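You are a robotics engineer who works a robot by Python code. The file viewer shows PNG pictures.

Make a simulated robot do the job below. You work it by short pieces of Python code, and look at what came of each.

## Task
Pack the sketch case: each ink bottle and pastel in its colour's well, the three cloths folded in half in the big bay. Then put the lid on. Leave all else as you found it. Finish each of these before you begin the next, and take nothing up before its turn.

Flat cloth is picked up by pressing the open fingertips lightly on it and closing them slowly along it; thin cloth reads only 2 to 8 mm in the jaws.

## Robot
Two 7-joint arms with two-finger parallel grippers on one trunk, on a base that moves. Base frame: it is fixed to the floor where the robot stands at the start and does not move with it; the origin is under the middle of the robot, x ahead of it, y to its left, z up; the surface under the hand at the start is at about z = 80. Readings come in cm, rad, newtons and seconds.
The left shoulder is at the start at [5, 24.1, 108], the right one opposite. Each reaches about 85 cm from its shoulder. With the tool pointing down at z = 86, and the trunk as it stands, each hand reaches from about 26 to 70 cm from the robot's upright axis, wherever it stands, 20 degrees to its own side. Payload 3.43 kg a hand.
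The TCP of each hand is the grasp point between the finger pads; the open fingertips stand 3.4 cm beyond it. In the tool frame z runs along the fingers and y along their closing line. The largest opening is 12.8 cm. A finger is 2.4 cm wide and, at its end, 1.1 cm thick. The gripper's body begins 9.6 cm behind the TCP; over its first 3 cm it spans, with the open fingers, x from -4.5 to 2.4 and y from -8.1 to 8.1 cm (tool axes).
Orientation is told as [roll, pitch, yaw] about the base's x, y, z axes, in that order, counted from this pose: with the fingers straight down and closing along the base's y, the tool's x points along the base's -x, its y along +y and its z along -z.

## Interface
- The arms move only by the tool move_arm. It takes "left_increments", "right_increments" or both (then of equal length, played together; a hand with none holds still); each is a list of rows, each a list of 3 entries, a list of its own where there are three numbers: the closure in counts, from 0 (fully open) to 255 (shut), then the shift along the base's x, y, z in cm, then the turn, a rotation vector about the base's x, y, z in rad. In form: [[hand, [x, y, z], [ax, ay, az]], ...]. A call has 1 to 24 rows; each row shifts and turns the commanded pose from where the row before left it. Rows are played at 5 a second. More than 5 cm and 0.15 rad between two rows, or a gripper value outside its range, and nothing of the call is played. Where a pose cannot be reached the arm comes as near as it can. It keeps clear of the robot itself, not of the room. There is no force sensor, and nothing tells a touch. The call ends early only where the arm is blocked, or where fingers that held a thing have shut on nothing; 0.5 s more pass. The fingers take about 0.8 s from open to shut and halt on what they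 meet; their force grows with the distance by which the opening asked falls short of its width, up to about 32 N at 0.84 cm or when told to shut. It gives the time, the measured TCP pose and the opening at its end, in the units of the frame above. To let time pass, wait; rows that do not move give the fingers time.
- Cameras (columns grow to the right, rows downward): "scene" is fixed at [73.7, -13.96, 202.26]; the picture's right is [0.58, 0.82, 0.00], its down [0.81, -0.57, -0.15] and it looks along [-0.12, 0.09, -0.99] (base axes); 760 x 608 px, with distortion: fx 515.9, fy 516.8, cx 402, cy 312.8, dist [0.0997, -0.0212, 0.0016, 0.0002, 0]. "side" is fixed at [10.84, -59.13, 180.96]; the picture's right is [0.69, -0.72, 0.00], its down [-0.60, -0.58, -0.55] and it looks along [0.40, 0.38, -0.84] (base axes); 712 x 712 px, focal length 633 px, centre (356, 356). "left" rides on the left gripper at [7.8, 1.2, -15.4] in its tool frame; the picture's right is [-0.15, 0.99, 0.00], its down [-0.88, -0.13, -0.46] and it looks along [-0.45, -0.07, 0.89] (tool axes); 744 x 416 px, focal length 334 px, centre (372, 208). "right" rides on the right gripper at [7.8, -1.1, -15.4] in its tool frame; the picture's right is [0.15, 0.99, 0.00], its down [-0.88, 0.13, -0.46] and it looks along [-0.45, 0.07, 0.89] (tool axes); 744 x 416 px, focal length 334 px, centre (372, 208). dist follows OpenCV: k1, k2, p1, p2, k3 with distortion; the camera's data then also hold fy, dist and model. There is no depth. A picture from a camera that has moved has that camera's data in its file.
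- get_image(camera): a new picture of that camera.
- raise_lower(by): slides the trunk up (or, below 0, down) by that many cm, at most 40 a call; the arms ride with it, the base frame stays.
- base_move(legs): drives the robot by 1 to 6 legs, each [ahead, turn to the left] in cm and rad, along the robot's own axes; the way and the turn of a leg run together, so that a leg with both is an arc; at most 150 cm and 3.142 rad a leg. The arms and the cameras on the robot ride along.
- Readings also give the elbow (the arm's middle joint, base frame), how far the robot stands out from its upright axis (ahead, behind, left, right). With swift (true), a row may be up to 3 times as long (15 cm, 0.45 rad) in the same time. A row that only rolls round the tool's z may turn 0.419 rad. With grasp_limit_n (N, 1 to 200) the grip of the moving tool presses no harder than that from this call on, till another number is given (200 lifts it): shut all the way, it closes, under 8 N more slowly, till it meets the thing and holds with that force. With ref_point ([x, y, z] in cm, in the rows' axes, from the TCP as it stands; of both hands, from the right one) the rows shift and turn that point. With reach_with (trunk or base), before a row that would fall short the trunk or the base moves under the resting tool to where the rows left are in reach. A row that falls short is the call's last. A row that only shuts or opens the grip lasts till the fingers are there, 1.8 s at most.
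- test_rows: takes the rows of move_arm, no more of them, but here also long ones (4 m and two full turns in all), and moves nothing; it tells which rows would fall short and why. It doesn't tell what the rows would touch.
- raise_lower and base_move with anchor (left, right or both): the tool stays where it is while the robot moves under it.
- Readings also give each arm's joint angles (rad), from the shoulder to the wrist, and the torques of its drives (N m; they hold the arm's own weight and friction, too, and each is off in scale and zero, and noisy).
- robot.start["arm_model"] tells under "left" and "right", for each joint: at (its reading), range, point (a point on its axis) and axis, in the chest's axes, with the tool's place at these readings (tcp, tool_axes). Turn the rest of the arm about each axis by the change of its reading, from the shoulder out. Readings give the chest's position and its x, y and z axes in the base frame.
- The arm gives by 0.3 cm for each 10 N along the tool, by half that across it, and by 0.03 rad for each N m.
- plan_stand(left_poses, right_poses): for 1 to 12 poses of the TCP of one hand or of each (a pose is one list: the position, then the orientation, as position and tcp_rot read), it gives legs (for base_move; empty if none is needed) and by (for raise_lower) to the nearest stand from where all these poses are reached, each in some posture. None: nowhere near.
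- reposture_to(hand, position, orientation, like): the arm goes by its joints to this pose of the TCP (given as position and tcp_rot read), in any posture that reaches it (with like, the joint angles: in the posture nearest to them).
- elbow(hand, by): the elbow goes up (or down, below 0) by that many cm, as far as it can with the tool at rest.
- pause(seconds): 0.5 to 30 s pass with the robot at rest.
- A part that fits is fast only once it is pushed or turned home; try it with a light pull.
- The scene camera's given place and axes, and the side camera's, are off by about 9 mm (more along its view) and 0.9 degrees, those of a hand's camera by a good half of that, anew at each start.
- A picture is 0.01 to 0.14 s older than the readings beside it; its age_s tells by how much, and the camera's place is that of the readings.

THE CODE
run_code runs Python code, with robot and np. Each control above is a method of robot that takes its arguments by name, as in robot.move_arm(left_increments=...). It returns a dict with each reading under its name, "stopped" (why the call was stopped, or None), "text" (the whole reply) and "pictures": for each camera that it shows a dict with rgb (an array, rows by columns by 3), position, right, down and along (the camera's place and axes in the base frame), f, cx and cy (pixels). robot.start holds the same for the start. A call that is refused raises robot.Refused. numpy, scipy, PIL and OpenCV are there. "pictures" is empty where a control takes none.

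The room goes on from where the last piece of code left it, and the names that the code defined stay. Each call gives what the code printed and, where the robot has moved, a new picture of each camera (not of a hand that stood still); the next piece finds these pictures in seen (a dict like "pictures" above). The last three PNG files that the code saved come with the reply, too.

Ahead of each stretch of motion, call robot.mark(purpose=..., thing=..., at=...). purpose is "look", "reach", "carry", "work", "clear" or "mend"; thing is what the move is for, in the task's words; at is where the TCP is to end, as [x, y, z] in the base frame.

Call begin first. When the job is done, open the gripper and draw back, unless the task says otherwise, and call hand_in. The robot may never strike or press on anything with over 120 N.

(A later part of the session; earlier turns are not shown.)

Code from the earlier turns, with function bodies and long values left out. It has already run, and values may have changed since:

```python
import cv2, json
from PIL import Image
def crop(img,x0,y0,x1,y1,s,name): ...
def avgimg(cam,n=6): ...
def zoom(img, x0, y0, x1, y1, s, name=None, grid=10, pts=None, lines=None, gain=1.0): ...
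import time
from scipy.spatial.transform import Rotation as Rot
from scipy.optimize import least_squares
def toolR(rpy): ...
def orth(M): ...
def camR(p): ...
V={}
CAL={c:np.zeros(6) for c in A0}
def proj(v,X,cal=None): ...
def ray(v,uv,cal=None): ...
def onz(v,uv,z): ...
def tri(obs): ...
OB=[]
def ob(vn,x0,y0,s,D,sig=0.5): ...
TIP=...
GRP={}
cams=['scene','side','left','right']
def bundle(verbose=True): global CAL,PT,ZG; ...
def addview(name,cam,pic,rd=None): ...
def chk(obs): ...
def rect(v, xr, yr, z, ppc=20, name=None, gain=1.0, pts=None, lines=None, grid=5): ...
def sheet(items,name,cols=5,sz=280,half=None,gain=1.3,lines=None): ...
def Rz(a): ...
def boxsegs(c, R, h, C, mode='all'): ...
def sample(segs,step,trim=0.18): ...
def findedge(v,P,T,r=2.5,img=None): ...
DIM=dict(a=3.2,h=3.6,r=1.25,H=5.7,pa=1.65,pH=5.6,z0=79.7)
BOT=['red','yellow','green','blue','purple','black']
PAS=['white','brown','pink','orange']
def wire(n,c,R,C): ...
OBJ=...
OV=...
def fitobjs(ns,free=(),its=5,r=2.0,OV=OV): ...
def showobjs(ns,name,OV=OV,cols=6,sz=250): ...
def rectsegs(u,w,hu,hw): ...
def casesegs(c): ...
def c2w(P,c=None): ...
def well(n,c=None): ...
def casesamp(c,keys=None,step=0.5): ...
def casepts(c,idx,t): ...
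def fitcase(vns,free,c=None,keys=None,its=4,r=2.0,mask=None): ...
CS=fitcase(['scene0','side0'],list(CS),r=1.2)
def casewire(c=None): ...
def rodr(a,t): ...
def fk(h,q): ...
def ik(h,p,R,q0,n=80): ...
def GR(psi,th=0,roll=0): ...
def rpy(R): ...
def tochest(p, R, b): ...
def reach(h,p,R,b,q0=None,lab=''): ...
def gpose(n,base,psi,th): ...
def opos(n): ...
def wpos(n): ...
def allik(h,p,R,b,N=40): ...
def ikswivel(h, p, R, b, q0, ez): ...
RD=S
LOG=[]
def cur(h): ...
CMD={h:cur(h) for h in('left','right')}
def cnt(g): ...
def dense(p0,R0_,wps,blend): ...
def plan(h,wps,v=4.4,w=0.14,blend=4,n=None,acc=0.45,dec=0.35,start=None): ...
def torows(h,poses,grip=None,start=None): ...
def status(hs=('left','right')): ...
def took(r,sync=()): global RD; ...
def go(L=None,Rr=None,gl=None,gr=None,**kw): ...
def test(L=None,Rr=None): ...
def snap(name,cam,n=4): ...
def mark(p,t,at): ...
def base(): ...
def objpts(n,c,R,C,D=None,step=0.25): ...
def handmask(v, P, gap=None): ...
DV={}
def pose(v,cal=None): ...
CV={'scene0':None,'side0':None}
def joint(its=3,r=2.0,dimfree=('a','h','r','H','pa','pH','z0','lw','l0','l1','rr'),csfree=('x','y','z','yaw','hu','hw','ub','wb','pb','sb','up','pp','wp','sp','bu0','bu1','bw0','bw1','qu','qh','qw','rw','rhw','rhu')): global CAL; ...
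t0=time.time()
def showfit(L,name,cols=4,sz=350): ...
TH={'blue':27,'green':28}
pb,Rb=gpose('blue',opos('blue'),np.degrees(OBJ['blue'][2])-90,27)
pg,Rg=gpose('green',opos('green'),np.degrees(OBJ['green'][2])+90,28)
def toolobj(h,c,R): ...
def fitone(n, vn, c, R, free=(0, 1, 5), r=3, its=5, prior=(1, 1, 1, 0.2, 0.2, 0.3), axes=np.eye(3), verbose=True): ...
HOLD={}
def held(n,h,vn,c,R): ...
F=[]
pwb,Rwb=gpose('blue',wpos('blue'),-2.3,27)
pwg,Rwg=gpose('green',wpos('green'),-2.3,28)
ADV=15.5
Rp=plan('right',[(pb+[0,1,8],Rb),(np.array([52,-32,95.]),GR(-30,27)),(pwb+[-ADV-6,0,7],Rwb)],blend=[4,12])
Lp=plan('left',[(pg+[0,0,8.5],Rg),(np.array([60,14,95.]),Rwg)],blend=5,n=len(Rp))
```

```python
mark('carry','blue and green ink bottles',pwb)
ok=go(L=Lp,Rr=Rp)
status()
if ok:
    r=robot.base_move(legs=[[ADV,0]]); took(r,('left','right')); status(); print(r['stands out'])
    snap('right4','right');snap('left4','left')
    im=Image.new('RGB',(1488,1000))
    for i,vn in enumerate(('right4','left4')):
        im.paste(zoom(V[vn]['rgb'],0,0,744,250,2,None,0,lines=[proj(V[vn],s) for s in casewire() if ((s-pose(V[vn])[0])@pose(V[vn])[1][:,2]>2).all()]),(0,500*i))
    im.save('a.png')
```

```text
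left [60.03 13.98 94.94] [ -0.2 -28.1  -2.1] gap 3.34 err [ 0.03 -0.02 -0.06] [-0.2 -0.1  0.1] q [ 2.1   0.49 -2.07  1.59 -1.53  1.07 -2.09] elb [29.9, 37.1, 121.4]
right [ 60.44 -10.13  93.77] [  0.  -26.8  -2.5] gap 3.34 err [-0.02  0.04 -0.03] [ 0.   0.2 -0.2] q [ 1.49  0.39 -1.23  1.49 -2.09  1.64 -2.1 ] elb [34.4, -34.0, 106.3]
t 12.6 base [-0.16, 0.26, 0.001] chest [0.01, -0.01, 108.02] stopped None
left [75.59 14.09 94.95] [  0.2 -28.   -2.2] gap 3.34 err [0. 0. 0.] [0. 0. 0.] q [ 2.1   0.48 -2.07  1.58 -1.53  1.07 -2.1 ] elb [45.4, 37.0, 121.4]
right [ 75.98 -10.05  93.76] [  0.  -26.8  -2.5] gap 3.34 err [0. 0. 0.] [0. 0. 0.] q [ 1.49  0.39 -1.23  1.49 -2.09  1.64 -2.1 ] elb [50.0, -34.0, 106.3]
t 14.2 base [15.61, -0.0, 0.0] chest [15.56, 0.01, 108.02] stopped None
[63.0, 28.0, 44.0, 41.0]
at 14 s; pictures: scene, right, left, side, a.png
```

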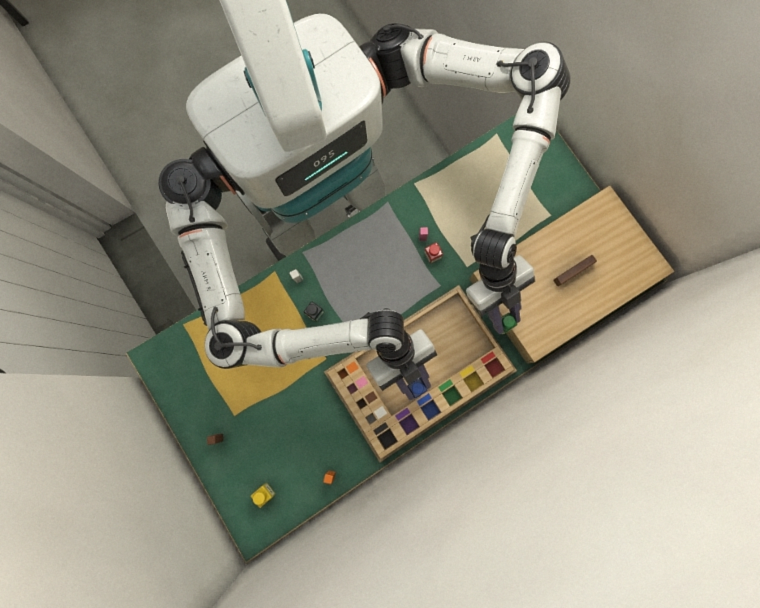

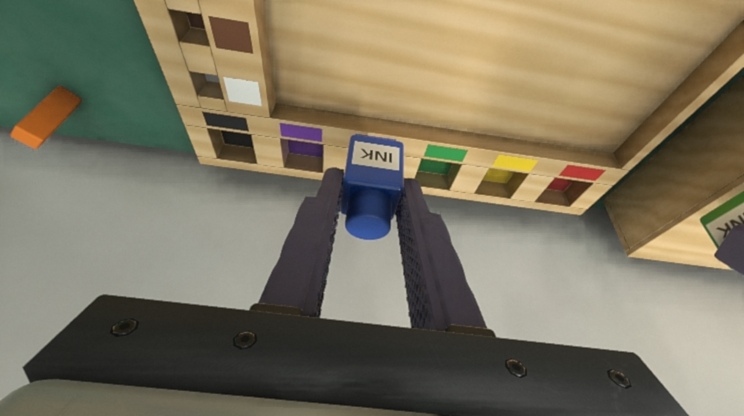

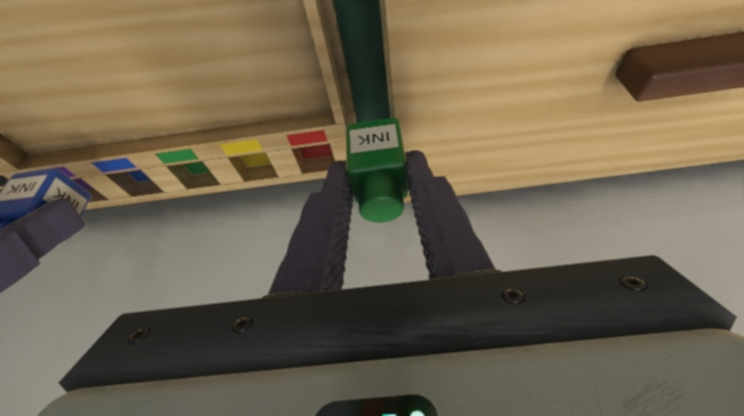

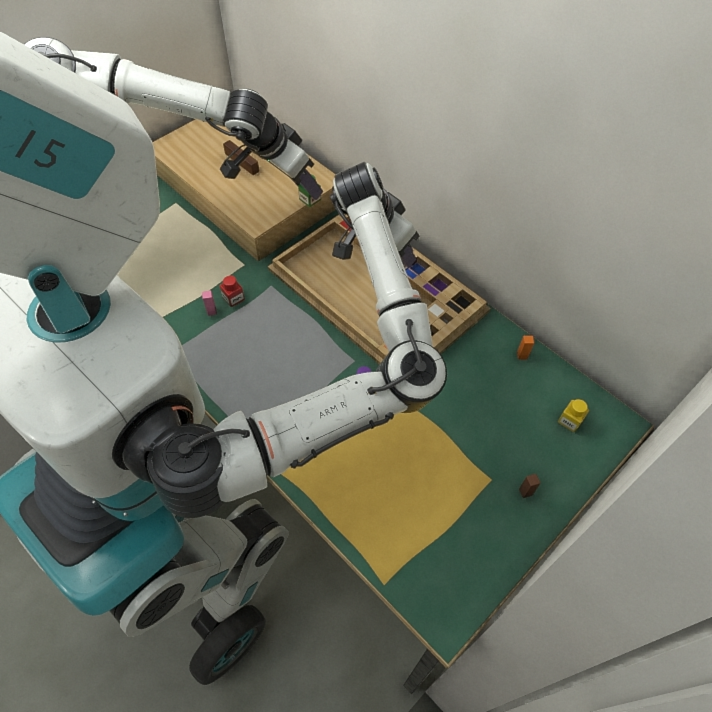

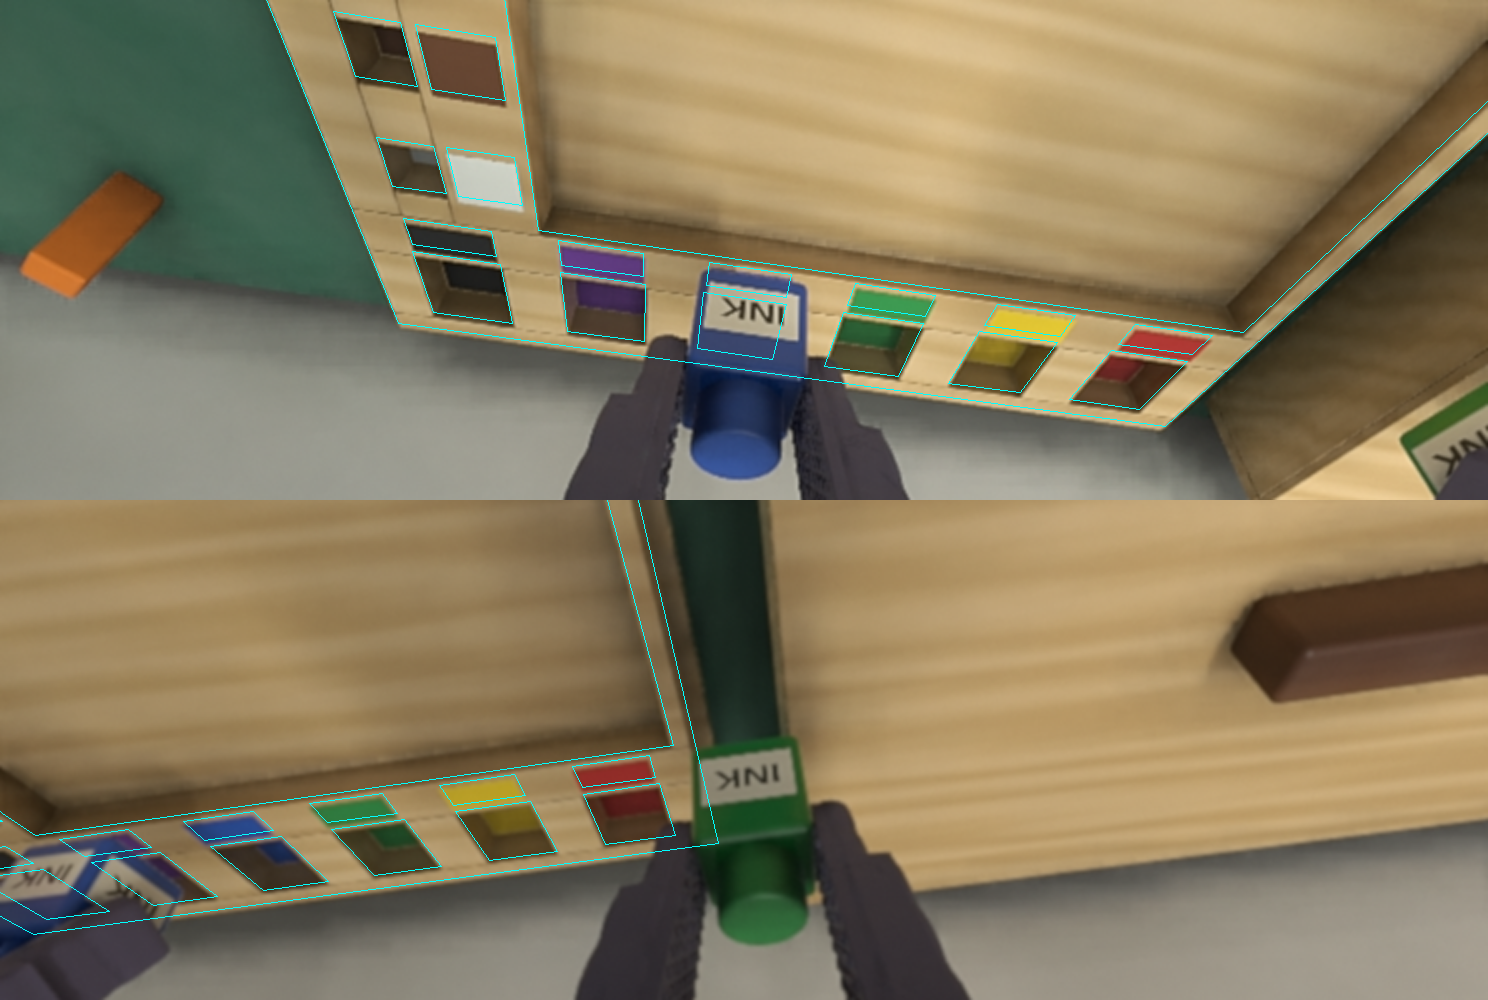

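```python
PLACED={}
def boxpts(n,c,R):
    a,H=(DIM['a']/2+.05,DIM['H']) if n in BOT else (DIM['pa']/2+.05,DIM['pH'])
    return c+np.array([[x,y,z] for x in(-a,a) for y in(-a,a) for z in(0,H)])@R.T
def setocc(vn):
    v=V[vn]; m=np.zeros(v['rgb'].shape[:2],np.uint8); C,Rc=pose(v)
    def hull(P):
        if ((P-C)@Rc[:,2]>1.5).all(): cv2.fillConvexPoly(m,cv2.convexHull(np.clip(proj(v,P),-3000,3000).round().astype(np.int32)),1)
    for h,(n,c,R) in HOLD.items():
        p,Rt=cur(h); hull(boxpts(n,p+Rt@c,Rt@R))
    for h in('left','right'):
        if h!=v['cam']:
            p,Rt=cur(h); g=RD[h+'_finger_gap']/2+2; hull(p+np.array([[x,y,z] for x in(-1.4,1.4) for y in(-g,g) for z in(3.5,-4)])@Rt.T)
    for n in PLACED:
        P=boxpts(n,wpos(n),Rz(CS['yaw'])); P[:,2]=np.maximum(P[:,2],CS['z']); hull(P)
    m=cv2.dilate(m,np.ones((7,7),np.uint8))
    def occ(P):
        uv=np.clip(proj(v,P).round().astype(int),0,[m.shape[1]-1,m.shape[0]-1]); return m[uv[:,1],uv[:,0]]==0
    v['occ']=occ
for vn in('right4','left4'): setocc(vn); CV[vn]=None
OV['orange'].append('right4')
for n in('red','pink'): OV[n].append('left2')
for n in('brown','yellow','blue'): OV[n].append('right2')
OV['green'].append('left2')
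joint(its=2,r=2.5,csfree=('x','y','z','yaw')); joint(its=2,r=1.3)
for n in BOT+PAS: print(n,well(n),end='; ')
# well depth
rect(V['right4'],(79,88),(-25,12),CS['z'],40,'a.png',lines=casewire(),grid=1);
for n,h,vn in(('blue','right','right3'),('green','left','left3')):
    c,R=fitone(n,vn,opos(n),Rz(OBJ[n][2])); held(n,h,vn,c,R)
    v=V[h+'4']; c,R=fitone(n,h+'4',v['tcp']+v['Rt']@HOLD[h][1],v['Rt']@HOLD[h][2],free=(0,1,4,5)); 
```

```text
scene0 obj med 0.23; left0 obj med 0.37; right0 obj med 0.26; left1 obj med 0.29; left2 obj med 0.24; side0 obj med 0.28; right1 obj med 0.25; right2 obj med 0.35; right4 obj med 0.24; scene0 case med 0.07 (583); side0 case med 0.07 (583); right4 case med 0.24 (360); left4 case med 0.13 (239); 
scene [ 0.61  0.41 -2.81] [-0.17  0.59  0.04]; side [ 0.72 -0.28  1.03] [-0.24  0.74  0.22]; left [-0.42  0.54 -0.15] [-0.06  0.04 -0.33]; right [ 0.04 -0.3  -0.14] [0.53 0.08 0.01]; 
 [1.15 3.28] {'a': 3.32, 'h': 4.0, 'r': 1.25, 'H': 5.68, 'pa': 1.76, 'pH': 5.43, 'z0': 79.95, 'rr': 0.36, 'lw': 1.38, 'l0': 0.67, 'l1': 2.61}
{'x': 74.57, 'y': -6.79, 'z': 83.05, 'yaw': -2.36, 'hu': 11.57, 'hw': 18.64, 'ub': 8.78, 'wb': 14.89, 'pb': 5.99, 'sb': 3.53, 'up': 2.91, 'pp': 4.09, 'wp': -15.75, 'sp': 1.96, 'bu0': -10.82, 'bu1': 4.98, 'bw0': -11.49, 'bw1': 17.7, 'qu': 5.98, 'qh': 0.63, 'qw': 1.68, 'rw': -13.14, 'rhw': 1.19, 'rhu': 1.0}
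{'left0': [0.04, 0.0, -0.02], 'left1': [-0.04, 0.0, -0.04], 'left2': [-0.05, 0.01, -0.05], 'left4': [0.04, -0.05, -0.02], 'right0': [0.0, 0.01, -0.04], 'right1': [0.02, -0.05, -0.0], 'right2': [0.03, -0.02, 0.01], 'right4': [-0.04, -0.07, -0.04]}
{'red': ([53.08, 12.34], -9.1), 'yellow': ([76.38, -51.76], 6.3), 'green': ([38.8, 15.08], -10.1), 'blue': ([39.44, -55.63], 24.8), 'purple': ([55.89, -20.64], 3.5), 'black': ([48.24, -19.49], 21.0), 'white': ([38.92, -18.14], -4.6), 'brown': ([59.91, -53.75], -28.3), 'pink': ([47.98, 13.0], -33.3), 'orange': ([81.89, -37.5], 41.6)}
scene0 obj med 0.22; left0 obj med 0.31; right0 obj med 0.21; left1 obj med 0.21; left2 obj med 0.20; side0 obj med 0.25; right1 obj med 0.22; right2 obj med 0.26; right4 obj med 0.25; scene0 case med 0.09 (559); side0 case med 0.09 (577); right4 case med 0.14 (361); left4 case med 0.11 (236); 
scene [ 0.56  0.28 -2.88] [-0.23  0.62  0.04]; side [ 0.62 -0.34  0.97] [-0.26  0.79  0.22]; left [-0.42  0.52 -0.16] [-0.1   0.03 -0.34]; right [ 0.04 -0.31 -0.13] [0.51 0.06 0.01]; 
 [1.15 3.28] {'a': 3.32, 'h': 3.99, 'r': 1.25, 'H': 5.7, 'pa': 1.76, 'pH': 5.44, 'z0': 79.92, 'rr': 0.3, 'lw': 1.39, 'l0': 0.68, 'l1': 2.62}
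{'x': 74.6, 'y': -6.85, 'z': 83.04, 'yaw': -2.37, 'hu': 11.58, 'hw': 18.58, 'ub': 8.78, 'wb': 14.98, 'pb': 5.99, 'sb': 3.55, 'up': 2.92, 'pp': 4.1, 'wp': -15.69, 'sp': 1.99, 'bu0': -10.83, 'bu1': 4.98, 'bw0': -11.41, 'bw1': 17.78, 'qu': 6.01, 'qh': 0.66, 'qw': 1.68, 'rw': -13.11, 'rhw': 1.2, 'rhu': 1.0}
{'left0': [0.05, 0.0, -0.01], 'left1': [-0.03, 0.0, -0.05], 'left2': [-0.05, -0.0, -0.05], 'left4': [0.06, -0.04, -0.01], 'right0': [0.01, 0.0, -0.05], 'right1': [0.03, -0.05, 0.01], 'right2': [0.02, -0.03, 0.0], 'right4': [-0.04, -0.06, -0.03]}
{'red': ([53.1, 12.35], -9.1), 'yellow': ([76.42, -51.8], 6.0), 'green': ([38.79, 15.09], -9.7), 'blue': ([39.44, -55.65], 24.6), 'purple': ([55.91, -20.63], 3.8), 'black': ([48.25, -19.49], 21.4), 'white': ([38.94, -18.15], -5.1), 'brown': ([59.93, -53.77], -28.4), 'pink': ([48.01, 13.02], -33.1), 'orange': ([81.94, -37.53], 41.7)}
red [83.99  7.75 83.04]; yellow [83.74  1.76 83.04]; green [83.49 -4.23 83.04]; blue [ 83.24 -10.22  83.04]; purple [ 82.99 -16.21  83.04]; black [ 82.75 -22.2   83.04]; white [ 76.86 -22.65  83.04]; brown [ 72.76 -22.48  83.04]; pink [ 68.67 -22.31  83.04]; orange [ 64.57 -22.14  83.04]; blue right3 shift [ 0.07 -0.03  0.  ] turn [ 0.   0.  -0.4] med 0.29 n 100
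blue in tool [1.51 0.02 5.77]
blue right4 shift [-0.16 -0.06  0.  ] turn [ 0.   1.8 -0.2] med 0.16 n 102
green left3 shift [0.01 0.01 0.  ] turn [0.  0.  0.2] med 0.30 n 99
green in tool [ 1.53 -0.03  5.72]
green left4 shift [-0.06  0.1   0.  ] turn [0.  0.3 0.1] med 0.25 n 101
at 14 s; pictures: a.png
```

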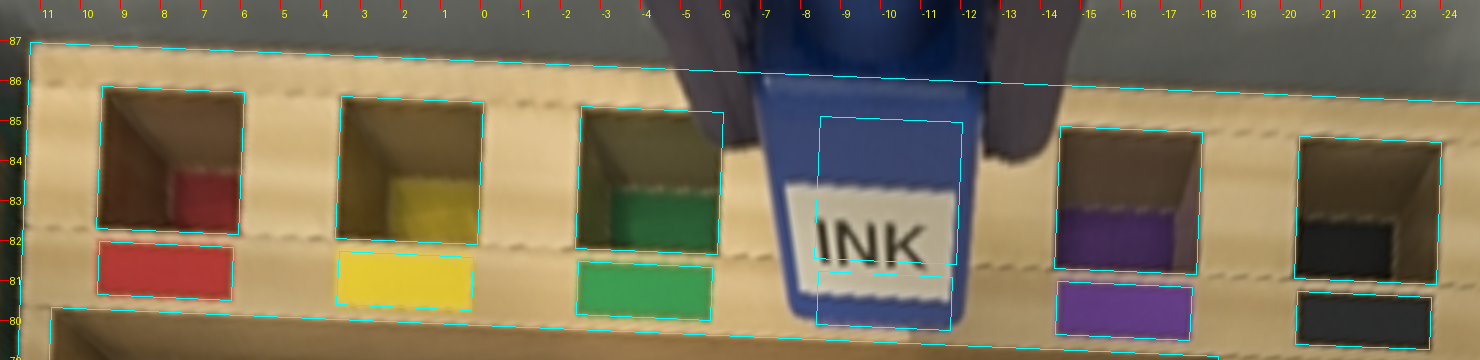

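```python
DEPTH=2.03
def wpos(n): return well(n)-[0,0,DEPTH]
def rawview(vn):
    v=dict(V[vn]); V['_raw']=v; DV.pop(id(v),None); return '_raw'
def placepose(h,dz):
    n,c,R=HOLD[h]; 
    up=R[:,2]; th=np.degrees(np.arctan2(-up[0],-up[2]))   # tilt that keeps the thing upright
    Rt=GR(np.degrees(CS['yaw'])+PSI.get(n,0),th); return well(n)+[0,0,dz]-Rt@c,Rt
PSI={}
def labelshift(v0,v1,h):
    n,c,R=HOLD[h]; out=[]
    for z in ((1.6,DIM['H']) if n in BOT else (1.0,DIM['pH'])):
        pass
    uv=proj(V[v0],V[v0]['tcp']+V[v0]['Rt']@(c+R@[0,0,1.6]+[1.5,0,-0.8])); x,y=uv.round().astype(int)
    a=cv2.cvtColor(V[v0]['rgb'][y-17:y+17,x-24:x+24],cv2.COLOR_RGB2GRAY).astype(np.float32); b=cv2.cvtColor(V[v1]['rgb'][y-17:y+17,x-24:x+24],cv2.COLOR_RGB2GRAY).astype(np.float32)
    W=np.eye(2,3,dtype=np.float32)
    try: cc,W=cv2.findTransformECC(a,b,W,cv2.MOTION_TRANSLATION); return W[:,2].round(2),round(cc,3)
    except Exception: return None
print(labelshift('right3','right4','right'),labelshift('left3','left4','left'))
def align(h,vn,img='a.png'):
    n,c,R=HOLD[h]; v=V[vn]; setocc(vn); Rc=Rz(CS['yaw'])
    c1,R1=fitone(n,vn,v['tcp']+v['Rt']@c,v['Rt']@R,free=(0,1,4),prior=(.5,.5,1,.1,.008,.1),axes=Rc,r=2.5)
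    w=well(n); mk=lambda v,P:handmask(v,P)&v['occ'](P)&(np.linalg.norm(P-w,axis=1)<15)
    cs=fitcase([vn],['x','y','yaw'],r=4,mask=mk,its=3); cs=fitcase([vn],['x','y','yaw'],c=cs,r=2,mask=mk,its=3)
    cz=fitcase([vn],['x','y','z','yaw'],c=cs,r=2,mask=mk,its=3)
    d=well(n,cs)-c1; dy=(cs['yaw']-np.arctan2(R1[1,0],R1[0,0])+np.pi/4)%(np.pi/2)-np.pi/4
    print('delta',d,'yaw %.2f'%np.degrees(dy),'| with z free',well(n,cz)-c1,'| by kinematics',w-(v['tcp']+v['Rt']@c),'lean',np.degrees(R1[:2,2]).round(1))
    if img:
        f,T=objpts(n,c1,R1,pose(v)[0]); P=c1+f(DIM)@R1.T; T=T@R1.T; u=proj(v,c1)
        zoom(v['rgb'],u[0]-130,u[1]-70,u[0]+130,u[1]+100,4,img,0,gain=1.2,lines=[proj(v,s) for s in casewire(cs) if ((s-pose(v)[0])@pose(v)[1][:,2]>2).all()]+[proj(v,np.array([p-.07*t,p+.07*t])) for p,t in zip(P,T)])
    return d,dy,well(n,cz)-c1
p,Rt=placepose('right',0.6); print(p,np.degrees(rpy(Rt)))
mark('carry','blue ink bottle',p-[0,0,2.6])
go(Rr=plan('right',[(p+[0,0,2],Rt),(p,Rt)],v=3,blend=2))
status(['right']); snap('right5','right'); print(labelshift('right3','right5','right')); d,dy,dz=align('right','right5')
```

```text
(array([-0.12, -0.12], dtype=float32), 0.928) (array([-0.1 , -0.52], dtype=float32), 0.961)
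[ 81.96 -10.19  89.47] [  0.   -26.99  -2.37]
right [ 81.95 -10.13  89.51] [  0.  -26.8  -2.5] gap 3.34 err [-0.01  0.06  0.04] [ 0.   0.2 -0.1] q [ 1.46  0.29 -1.28  1.19 -2.14  1.47 -2.25] elb [50.8, -31.0, 105.2]
t 16.4 base [15.66, 0.07, -0.001] chest [15.6, 0.01, 108.02] stopped None
(array([-0.08, -0.08], dtype=float32), 0.983)
blue right5 shift [-0.01  0.    0.  ] turn [0.  0.7 0. ] med 0.28 n 99
{'x': 74.72, 'y': -6.78, 'yaw': -2.4} med 0.28 n 273
{'x': 74.72, 'y': -6.78, 'yaw': -2.41} med 0.28 n 273
{'x': 74.67, 'y': -6.77, 'z': 83.1, 'yaw': -2.41} med 0.23 n 273
delta [ 0.2   0.01 -0.64] yaw 0.37 | with z free [ 0.15  0.02 -0.58] | by kinematics [ 0.03 -0.06 -0.64] lean [ 0.9 -0.1]
at 16 s; pictures: scene, right, side, a.png
```

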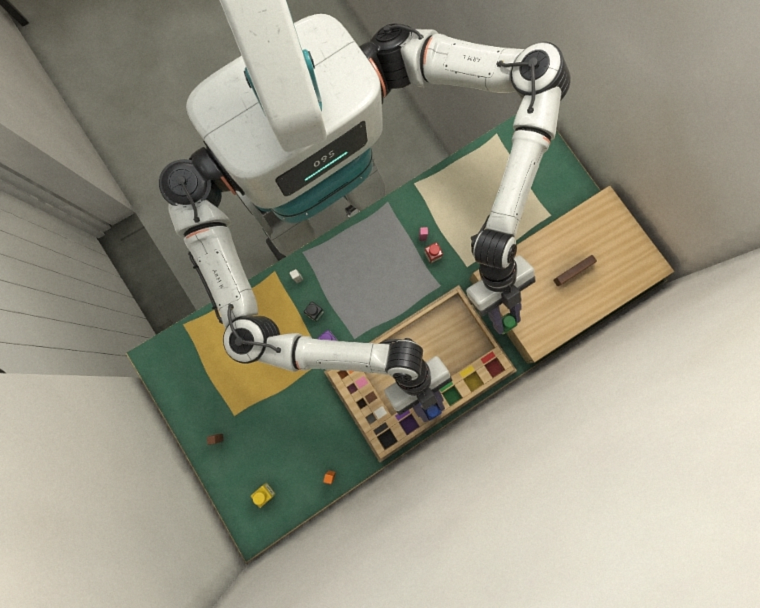

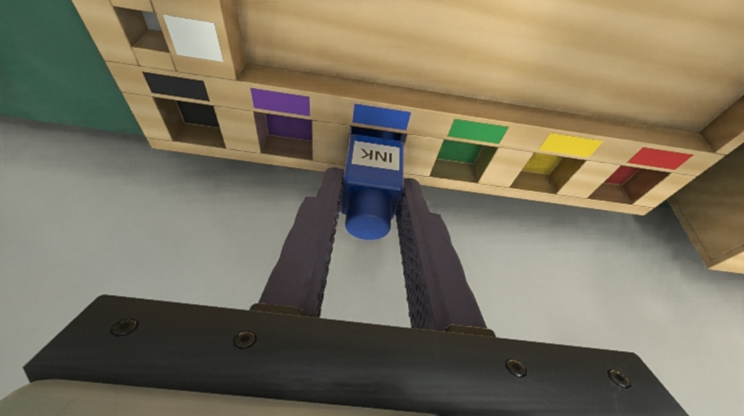

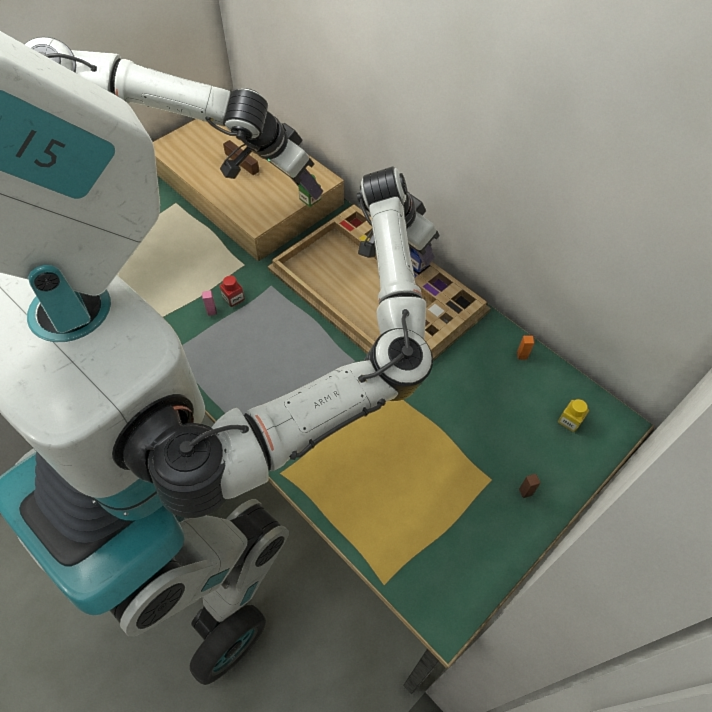

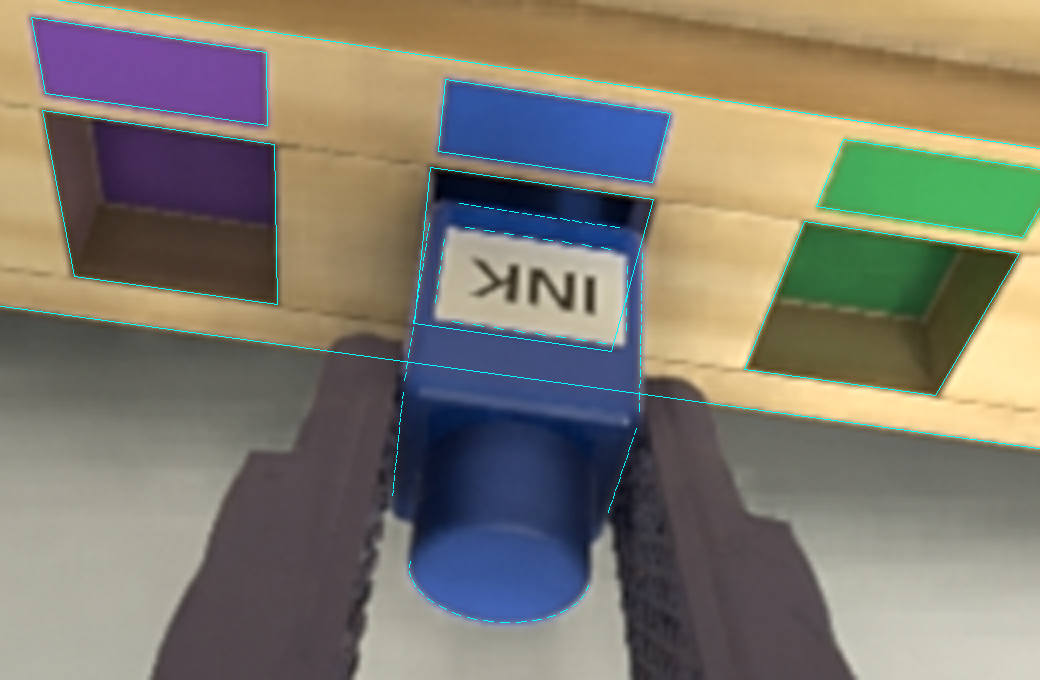

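```python
def scenecheck(h,img='b.png'):
    n,c,R=HOLD[h]; p,Rt=cur(h); v=snap('_sc','scene',10); c0=p+Rt@c; R0_=Rt@R; C=pose(v)[0]
    if n in BOT:
        an=np.radians(np.linspace(-75,75,21)); U=np.c_[DIM['r']*np.cos(an),DIM['r']*np.sin(an),np.full(21,DIM['H'])]; T=np.c_[-np.sin(an),np.cos(an),0*an]; Rr=np.eye(3)
    else:
        a=DIM['pa']/2; U,T=sample([((a,-a,DIM['pH']),(a,a,DIM['pH'])),((-a,-a,DIM['pH']),(-a,a,DIM['pH']))],.15); Rr=Rz(CS['yaw'])
    x=np.zeros(2)
    for it in range(4):
        e,nn,ok,g=findedge(v,c0+np.r_[x,0]+U@Rr.T,T@Rr.T,1.5)
        x=least_squares(lambda y:np.r_[((proj(v,c0+np.r_[y,0]+U@Rr.T)-e)*nn).sum(1)[ok],y],x,loss='cauchy',f_scale=.4).x
    print('scene: delta',well(n)[:2]-c0[:2]-x)
    if img:
        u=proj(v,c0); zoom(v['rgb'],u[0]-30,u[1]-25,u[0]+30,u[1]+25,12,img,0,pts=proj(v,c0+np.r_[x,0]+U@Rr.T),lines=[proj(v,s) for s in casewire()],gain=1.3)
scenecheck('right')
```

```text
scene: delta [0.13 0.02]
at 16 s; pictures: b.png
```

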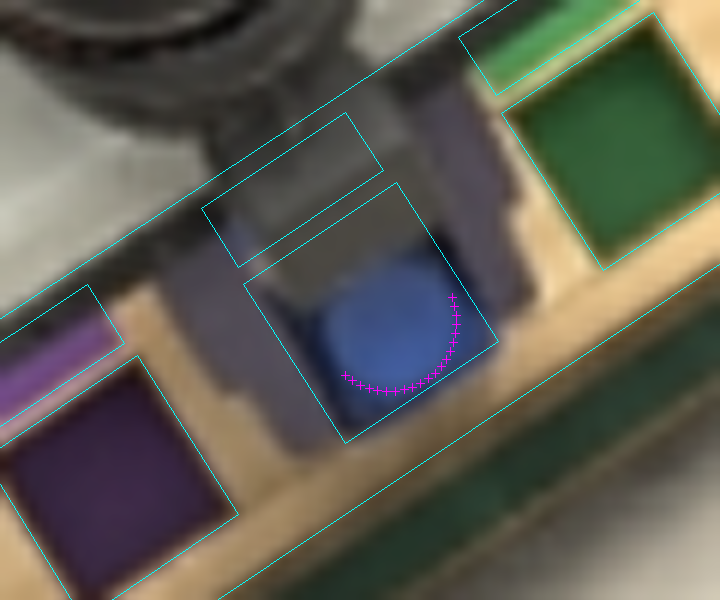

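```python
def lower(h,dxy,dyaw,steps):
    p,R=CMD[h]; R=Rz(dyaw)@R; return [(p+np.r_[dxy,-s],R) for s in steps]
go(Rr=lower('right',[0.13,0.02],np.radians(0.2),[0.1,0.3,0.6,0.9,1.2]))
status(['right']); snap('right6','right'); print(labelshift('right5','right6','right'))
u=proj(V['right6'],well('blue')); zoom(V['right6']['rgb'],u[0]-100,u[1]-60,u[0]+100,u[1]+100,4,'a.png',0,gain=1.3);
print(LOG[-2]['right_joint torques'],LOG[-1]['right_joint torques'])
```

```text
right [ 82.07 -10.18  88.31] [  0.  -26.8  -2. ] gap 3.34 err [-0.02 -0.01  0.04] [0.  0.2 0.2] q [ 1.44  0.29 -1.29  1.19 -2.14  1.45 -2.25] elb [50.7, -31.1, 104.6]
t 17.8 base [15.66, 0.07, -0.001] chest [15.6, 0.01, 108.02] stopped None
(array([0.06, 0.61], dtype=float32), 0.877)
[17.42, -0.57, 5.47, 1.37, -0.52, -0.26, 0.07] [16.8, -0.97, 5.44, 1.14, -0.53, -0.38, 0.08]
at 18 s; pictures: scene, right, side, a.png
```

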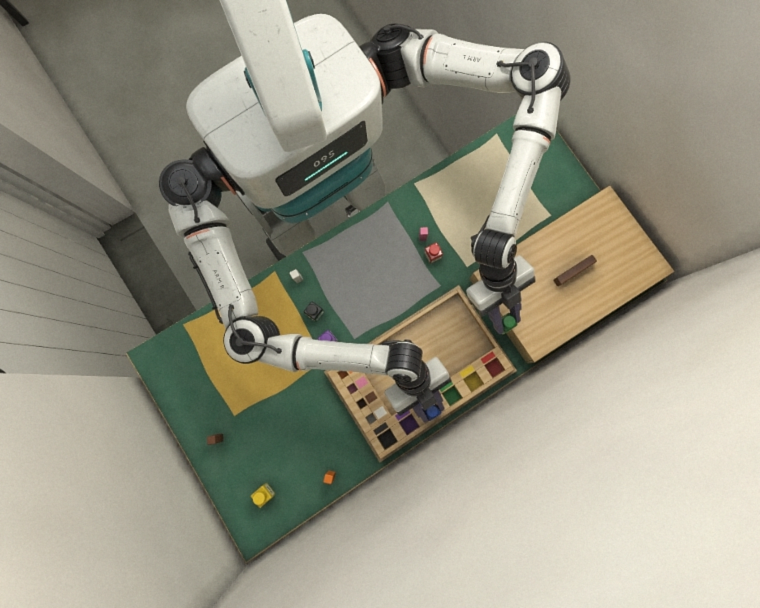

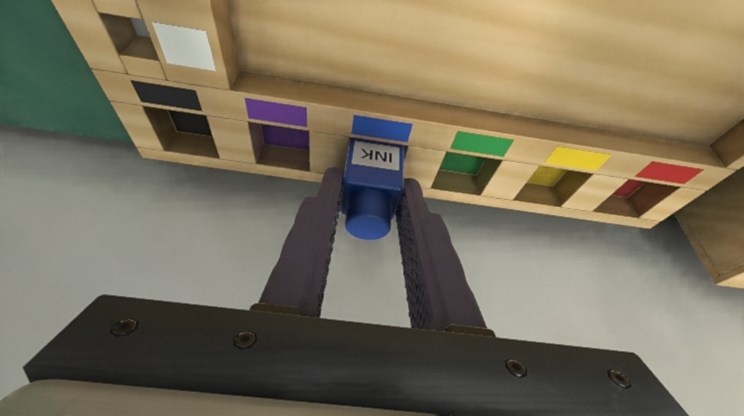

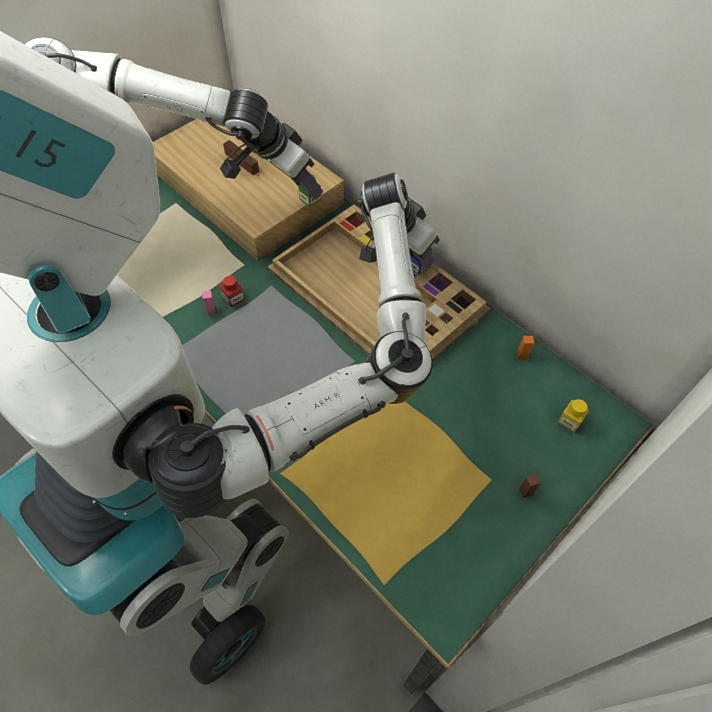

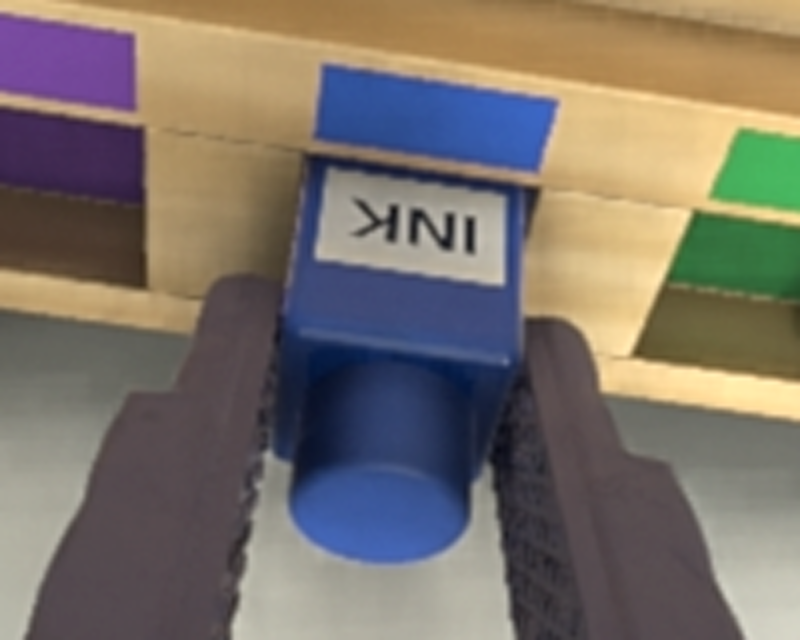

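```python
def release(h,gap):
    n=HOLD[h][0]; mark('clear',name(n),CMD[h][0])
    go(**({'L':[CMD[h]],'gl':cnt(gap)} if h=='left' else {'Rr':[CMD[h]],'gr':cnt(gap)})); PLACED[n]=1; del HOLD[h]
name=lambda n:n+(' ink bottle' if n in BOT else ' pastel')
go(Rr=lower('right',[0,0],0,[0.5,1.0,1.3,1.45])); status(['right']); print(RD['right_joint torques'])
release('right',4.5); status(['right'])
def pickplan(h,n,k,th,via=(),up=6.0,n_=None,**kw):
    p,R=gpose(n,opos(n),np.degrees(OBJ[n][2])+90*k,th); TH[n]=th
    return plan(h,list(via)+[(p+[0,0,up],R),(p,R)],n=n_,**kw),p,R
p0,R0r=CMD['right']
Rp,pp_,Rp_=pickplan('right','purple',0,20,via=[(p0+[-1.5,0,6],R0r)],blend=[3,3.5],dec=0.25)
p,Rt=placepose('left',0.6)
Lp=[CMD['left']]*5+plan('left',[(p+[0,0,3.5],Rt),(p,Rt)],blend=3,dec=0.25)
print(len(Rp),len(Lp)); 
n=max(len(Lp),len(Rp))
for i in range(n): a=Lp[min(i,len(Lp)-1)][0];b=Rp[min(i,len(Rp)-1)][0]; print((a-b).round(0),end='')
test(L=Lp,Rr=Rp)
```

```text
right [ 82.09 -10.14  86.95] [  0.  -26.8  -2. ] gap 3.34 err [-0.    0.03  0.13] [0.  0.2 0.2] q [ 1.42  0.29 -1.3   1.19 -2.15  1.42 -2.25] elb [50.6, -31.1, 104.0]
t 18.8 base [15.66, 0.07, -0.001] chest [15.6, 0.01, 108.02] stopped None
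[16.22, -0.12, 5.25, 1.59, -0.54, -0.34, 0.11]
right [ 82.1  -10.16  86.82] [  0.  -26.8  -2. ] gap 4.56 err [0.01 0.01 0.  ] [0.  0.2 0.2] q [ 1.42  0.29 -1.31  1.19 -2.15  1.42 -2.24] elb [50.6, -31.1, 103.9]
t 19.3 base [15.66, 0.07, -0.001] chest [15.6, 0.01, 108.02] stopped None
12 14
[-6. 24.  7.][-6. 24.  4.][-2. 25.  2.][ 2. 27.  2.][ 5. 29.  3.][10. 29.  3.][14. 29.  2.][20. 27.  2.][24. 24.  3.][26. 21.  5.][27. 18.  6.][27. 17.  5.][27. 17.  4.][27. 17.  4.]test 14 rows: every row is in reach
at 19 s; pictures: scene, right, side
```

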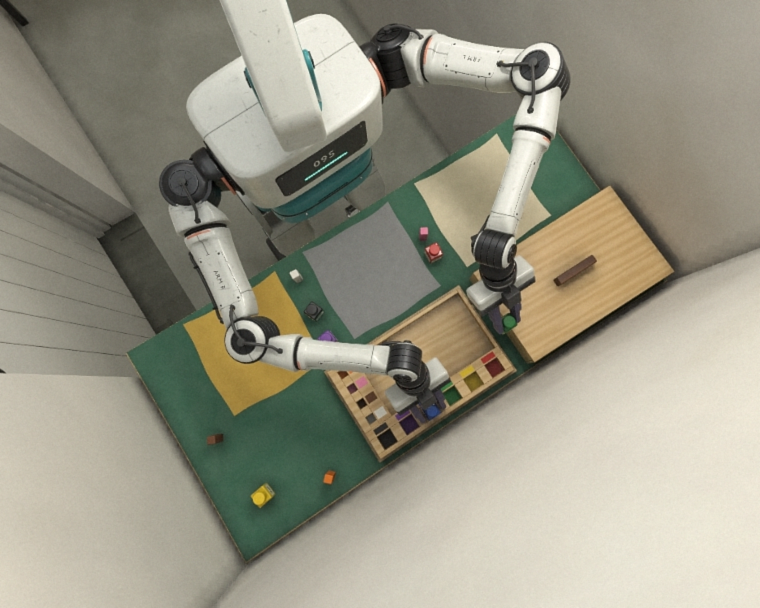

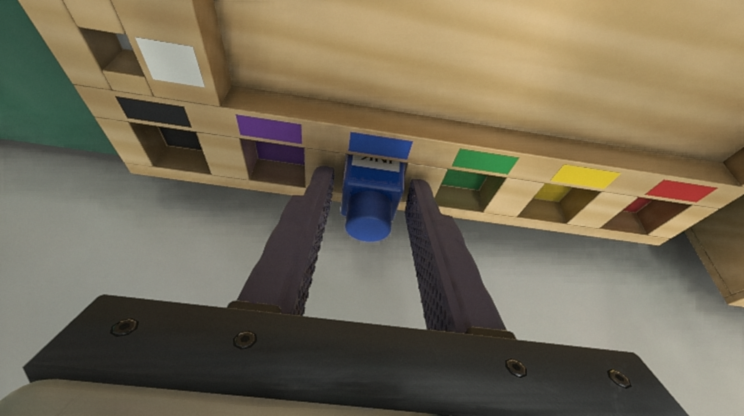

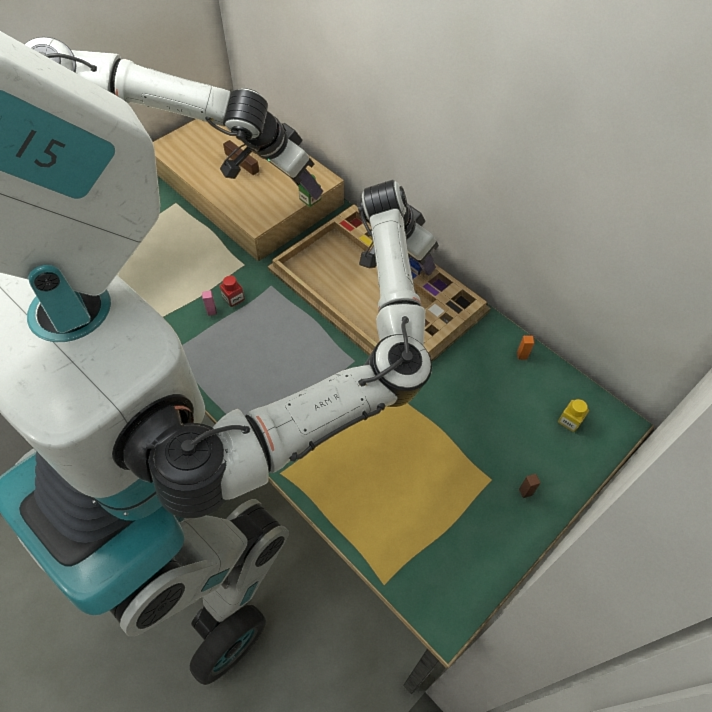

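```python
DEPTH=1.95
mark('carry','green ink bottle',p-[0,0,2.55])
go(L=Lp,Rr=Rp,gr=[cnt(4.5)]*4+[cnt(5.5)])
status(); snap('left7','left'); print(labelshift('left3','left7','left')); d,dy,dz=align('left','left7'); scenecheck('left',None)
def precheck(h,n):
    vn='pre_'+n; snap(vn,h); c,R=fitone(n,vn,opos(n),Rz(OBJ[n][2])); print(' in tool',toolobj(h,c,R)[0]); return vn,c,R
precheck('right','purple');
```

```text
left [82.2  -4.18 89.42] [ -0.1 -28.   -2.5] gap 3.34 err [ 0.04 -0.03  0.01] [-0.1 -0.1 -0.2] q [ 1.79 -0.15 -1.99  0.8  -1.49  1.1  -2.2 ] elb [50.4, 17.8, 114.0]
right [ 54.88 -20.67  85.87] [  0.1 -20.1   3.5] gap 5.55 err [-0.11  0.02  0.06] [ 0.1 -0.1 -0.2] q [ 1.2   1.01 -1.18  2.38 -1.98  1.65 -1.92] elb [37.8, -49.4, 102.4]
t 22.5 base [15.66, 0.07, -0.001] chest [15.6, 0.01, 108.23] stopped None
(array([-0.12, -0.31], dtype=float32), 0.986)
green left7 shift [-0.02  0.02  0.  ] turn [0.  1.1 0. ] med 0.34 n 99
{'x': 74.61, 'y': -6.96, 'yaw': -2.41} med 0.18 n 214
{'x': 74.61, 'y': -6.96, 'yaw': -2.41} med 0.18 n 214
{'x': 74.6, 'y': -6.96, 'z': 83.05, 'yaw': -2.41} med 0.17 n 214
delta [ 0.04 -0.09 -0.62] yaw -0.04 | with z free [ 0.03 -0.09 -0.6 ] | by kinematics [-0.05  0.05 -0.62] lean [1.  0.2]
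scene: delta [-0.01 -0.03]
purple pre_purple shift [0.   0.03 0.  ] turn [0.  0.  1.8] med 0.45 n 159
 in tool [ 1.08 -0.01  5.94]
at 22 s; pictures: scene, right, left, side, a.png
```

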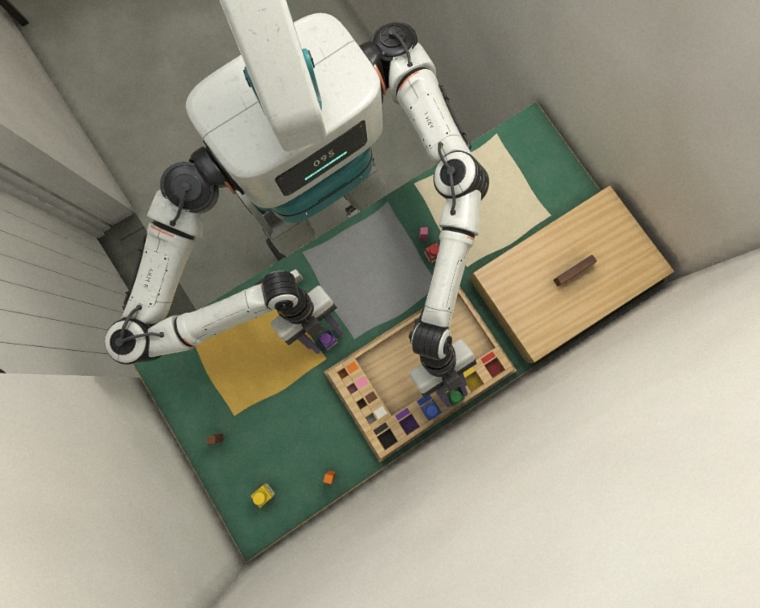

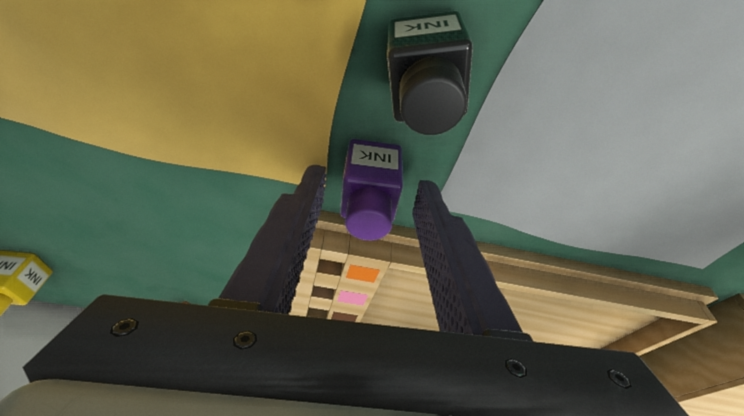

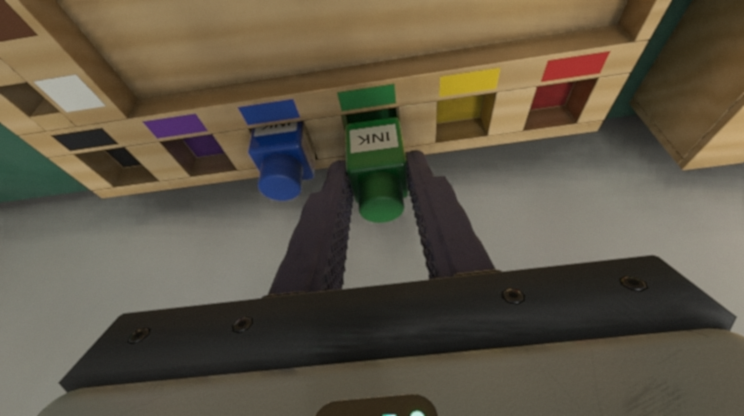

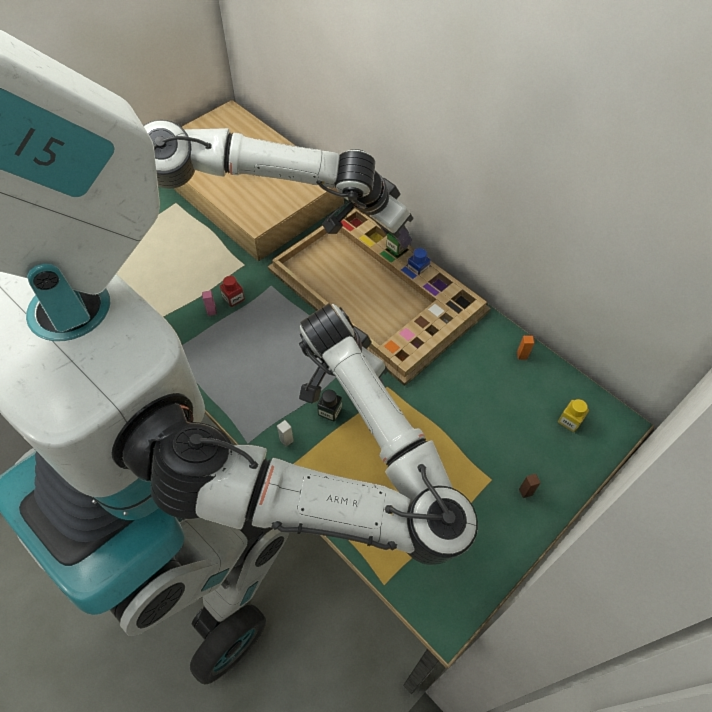

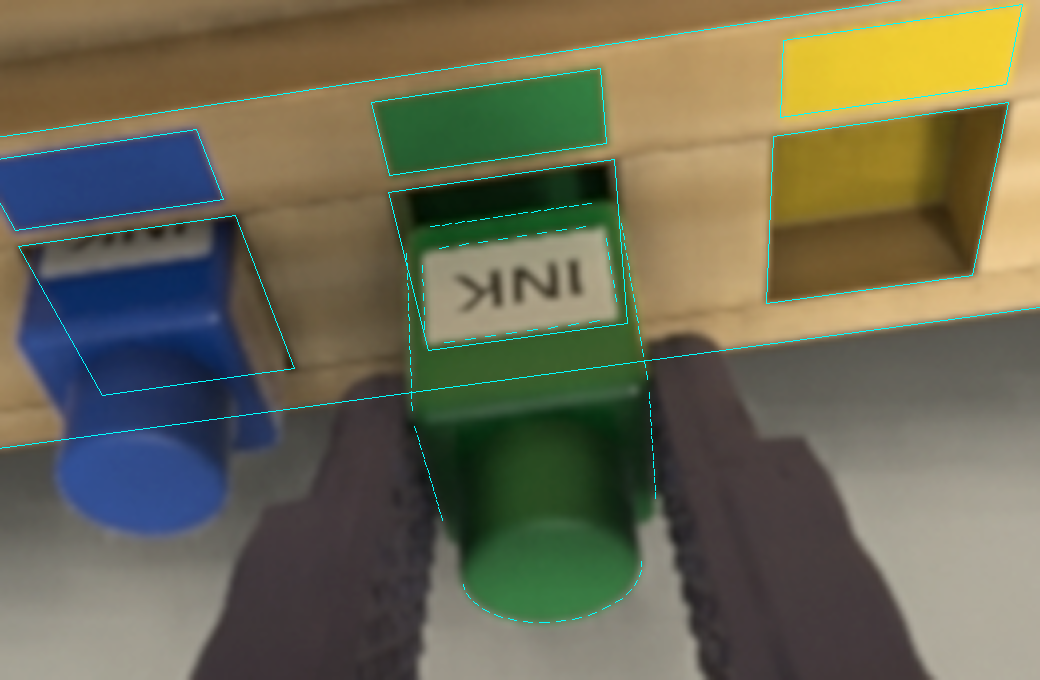

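```python
STEPS=[0.1,0.35,0.7,1.1,1.6,2.1,2.45,2.58]
def seated(h,v0):
    n=HOLD[h][0]; v=snap('_seat',h,2); nn,c,R=HOLD[h]; u=proj(v,v['tcp']+v['Rt']@(c+R@[0,0,DIM['H']-.6])).round().astype(int)
    a=V[v0]['rgb'][u[1]-14:u[1]+24,u[0]-20:u[0]+20].astype(np.float32); b=v['rgb'][u[1]-26:u[1]+36,u[0]-32:u[0]+32].astype(np.float32)
    m=cv2.matchTemplate(b,a,cv2.TM_CCOEFF_NORMED); k=np.array(np.unravel_index(m.argmax(),m.shape))-12
    ez=cur(h)[0][2]-CMD[h][0][2]; print('seated? top moved px',k,'corr %.2f'%m.max(),'z err %.2f'%ez); return np.abs(k).max()<=3 and ez<0.3
def grabbed(h,n):
    vn='got_'+n; snap(vn,h); c,R=fitone(n,vn,opos(n),Rz(OBJ[n][2]))
    Rt=V[vn]['Rt']; ya=np.arctan2(Rt[1,1],Rt[0,1]); d=(ya-np.arctan2(R[1,0],R[0,0])+np.pi/4)%(np.pi/2)-np.pi/4; print('gap',RD[h+'_finger_gap'],'yaw off %.1f'%np.degrees(d)); held(n,h,vn,c,Rz(d)@R)
mark('carry','green ink bottle',CMD['left'][0]-[0,0,2.58])
go(L=lower('left',[0,-0.07],0,STEPS),Rr=[CMD['right']],gr=255)
status(); grabbed('right','purple')
if seated('left','left7'): release('left',4.4)
p0,R0l=CMD['left']
Lp,pl,Rl=pickplan('left','red',0,20,via=[(p0+[-1.5,0,6],R0l)],blend=[3,3.5],dec=0.25)
def carryplan(h,via=(),lift=8,hov=0.6):
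    p,Rt=placepose(h,hov); p0,R_=CMD[h]
    return plan(h,[(p0+[0,0,lift],R_)]+list(via)+[(p+[0,0,5.5],Rt),(p,Rt)],blend=[3.5]+[8]*len(via)+[2.7],dec=0.25),p
Rp,p=carryplan('right'); Rp=[CMD['right']]*2+Rp
def sep(Lp,Rp):
    n=max(len(Lp),len(Rp)); B=np.array([[x,y,z] for x in(-4.5,2.4) for y in(-7,0,7) for z in(-9.6,-15)]+[[0,y,z] for y in(-4,4) for z in(3.4,-3)]+[[10,0,-15],[0,0,-23],[0,0,-28]]); o=[]
    for i in range(n):
        a=Lp[min(i,len(Lp)-1)];b=Rp[min(i,len(Rp)-1)]; A=a[0]+B@a[1].T;Bb=b[0]+B@b[1].T; o.append(np.linalg.norm(A[:,None]-Bb[None],axis=2).min())
    print('hand gaps',np.round(o).astype(int))
sep(Lp,Rp); test(L=Lp,Rr=Rp)
```

```text
left [82.19 -4.23 86.87] [ -0.1 -28.   -2.5] gap 3.34 err [ 0.03 -0.01  0.04] [-0.1 -0.1 -0.2] q [ 1.75 -0.15 -2.01  0.8  -1.52  1.06 -2.17] elb [50.6, 17.7, 112.7]
right [ 54.91 -20.69  85.86] [  0.1 -20.1   3.9] gap 3.34 err [-0.08  0.    0.05] [ 0.1 -0.1  0.2] q [ 1.2   1.01 -1.18  2.38 -1.98  1.64 -1.93] elb [37.7, -49.4, 102.4]
t 24.3 base [15.66, 0.07, -0.001] chest [15.59, 0.01, 108.23] stopped None
purple got_purple shift [-0.01  0.    0.  ] turn [0.  0.  0.4] med 0.20 n 101
gap 3.34 yaw off -0.2
purple in tool [ 1.11 -0.02  5.92]
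seated? top moved px [0 0] corr 0.98 z err 0.04
hand gaps [15 14 14 13 10 11 12 13 18 24 27 27 26 26]
test 14 rows: every row is in reach
at 25 s; pictures: scene, right, left, side
```

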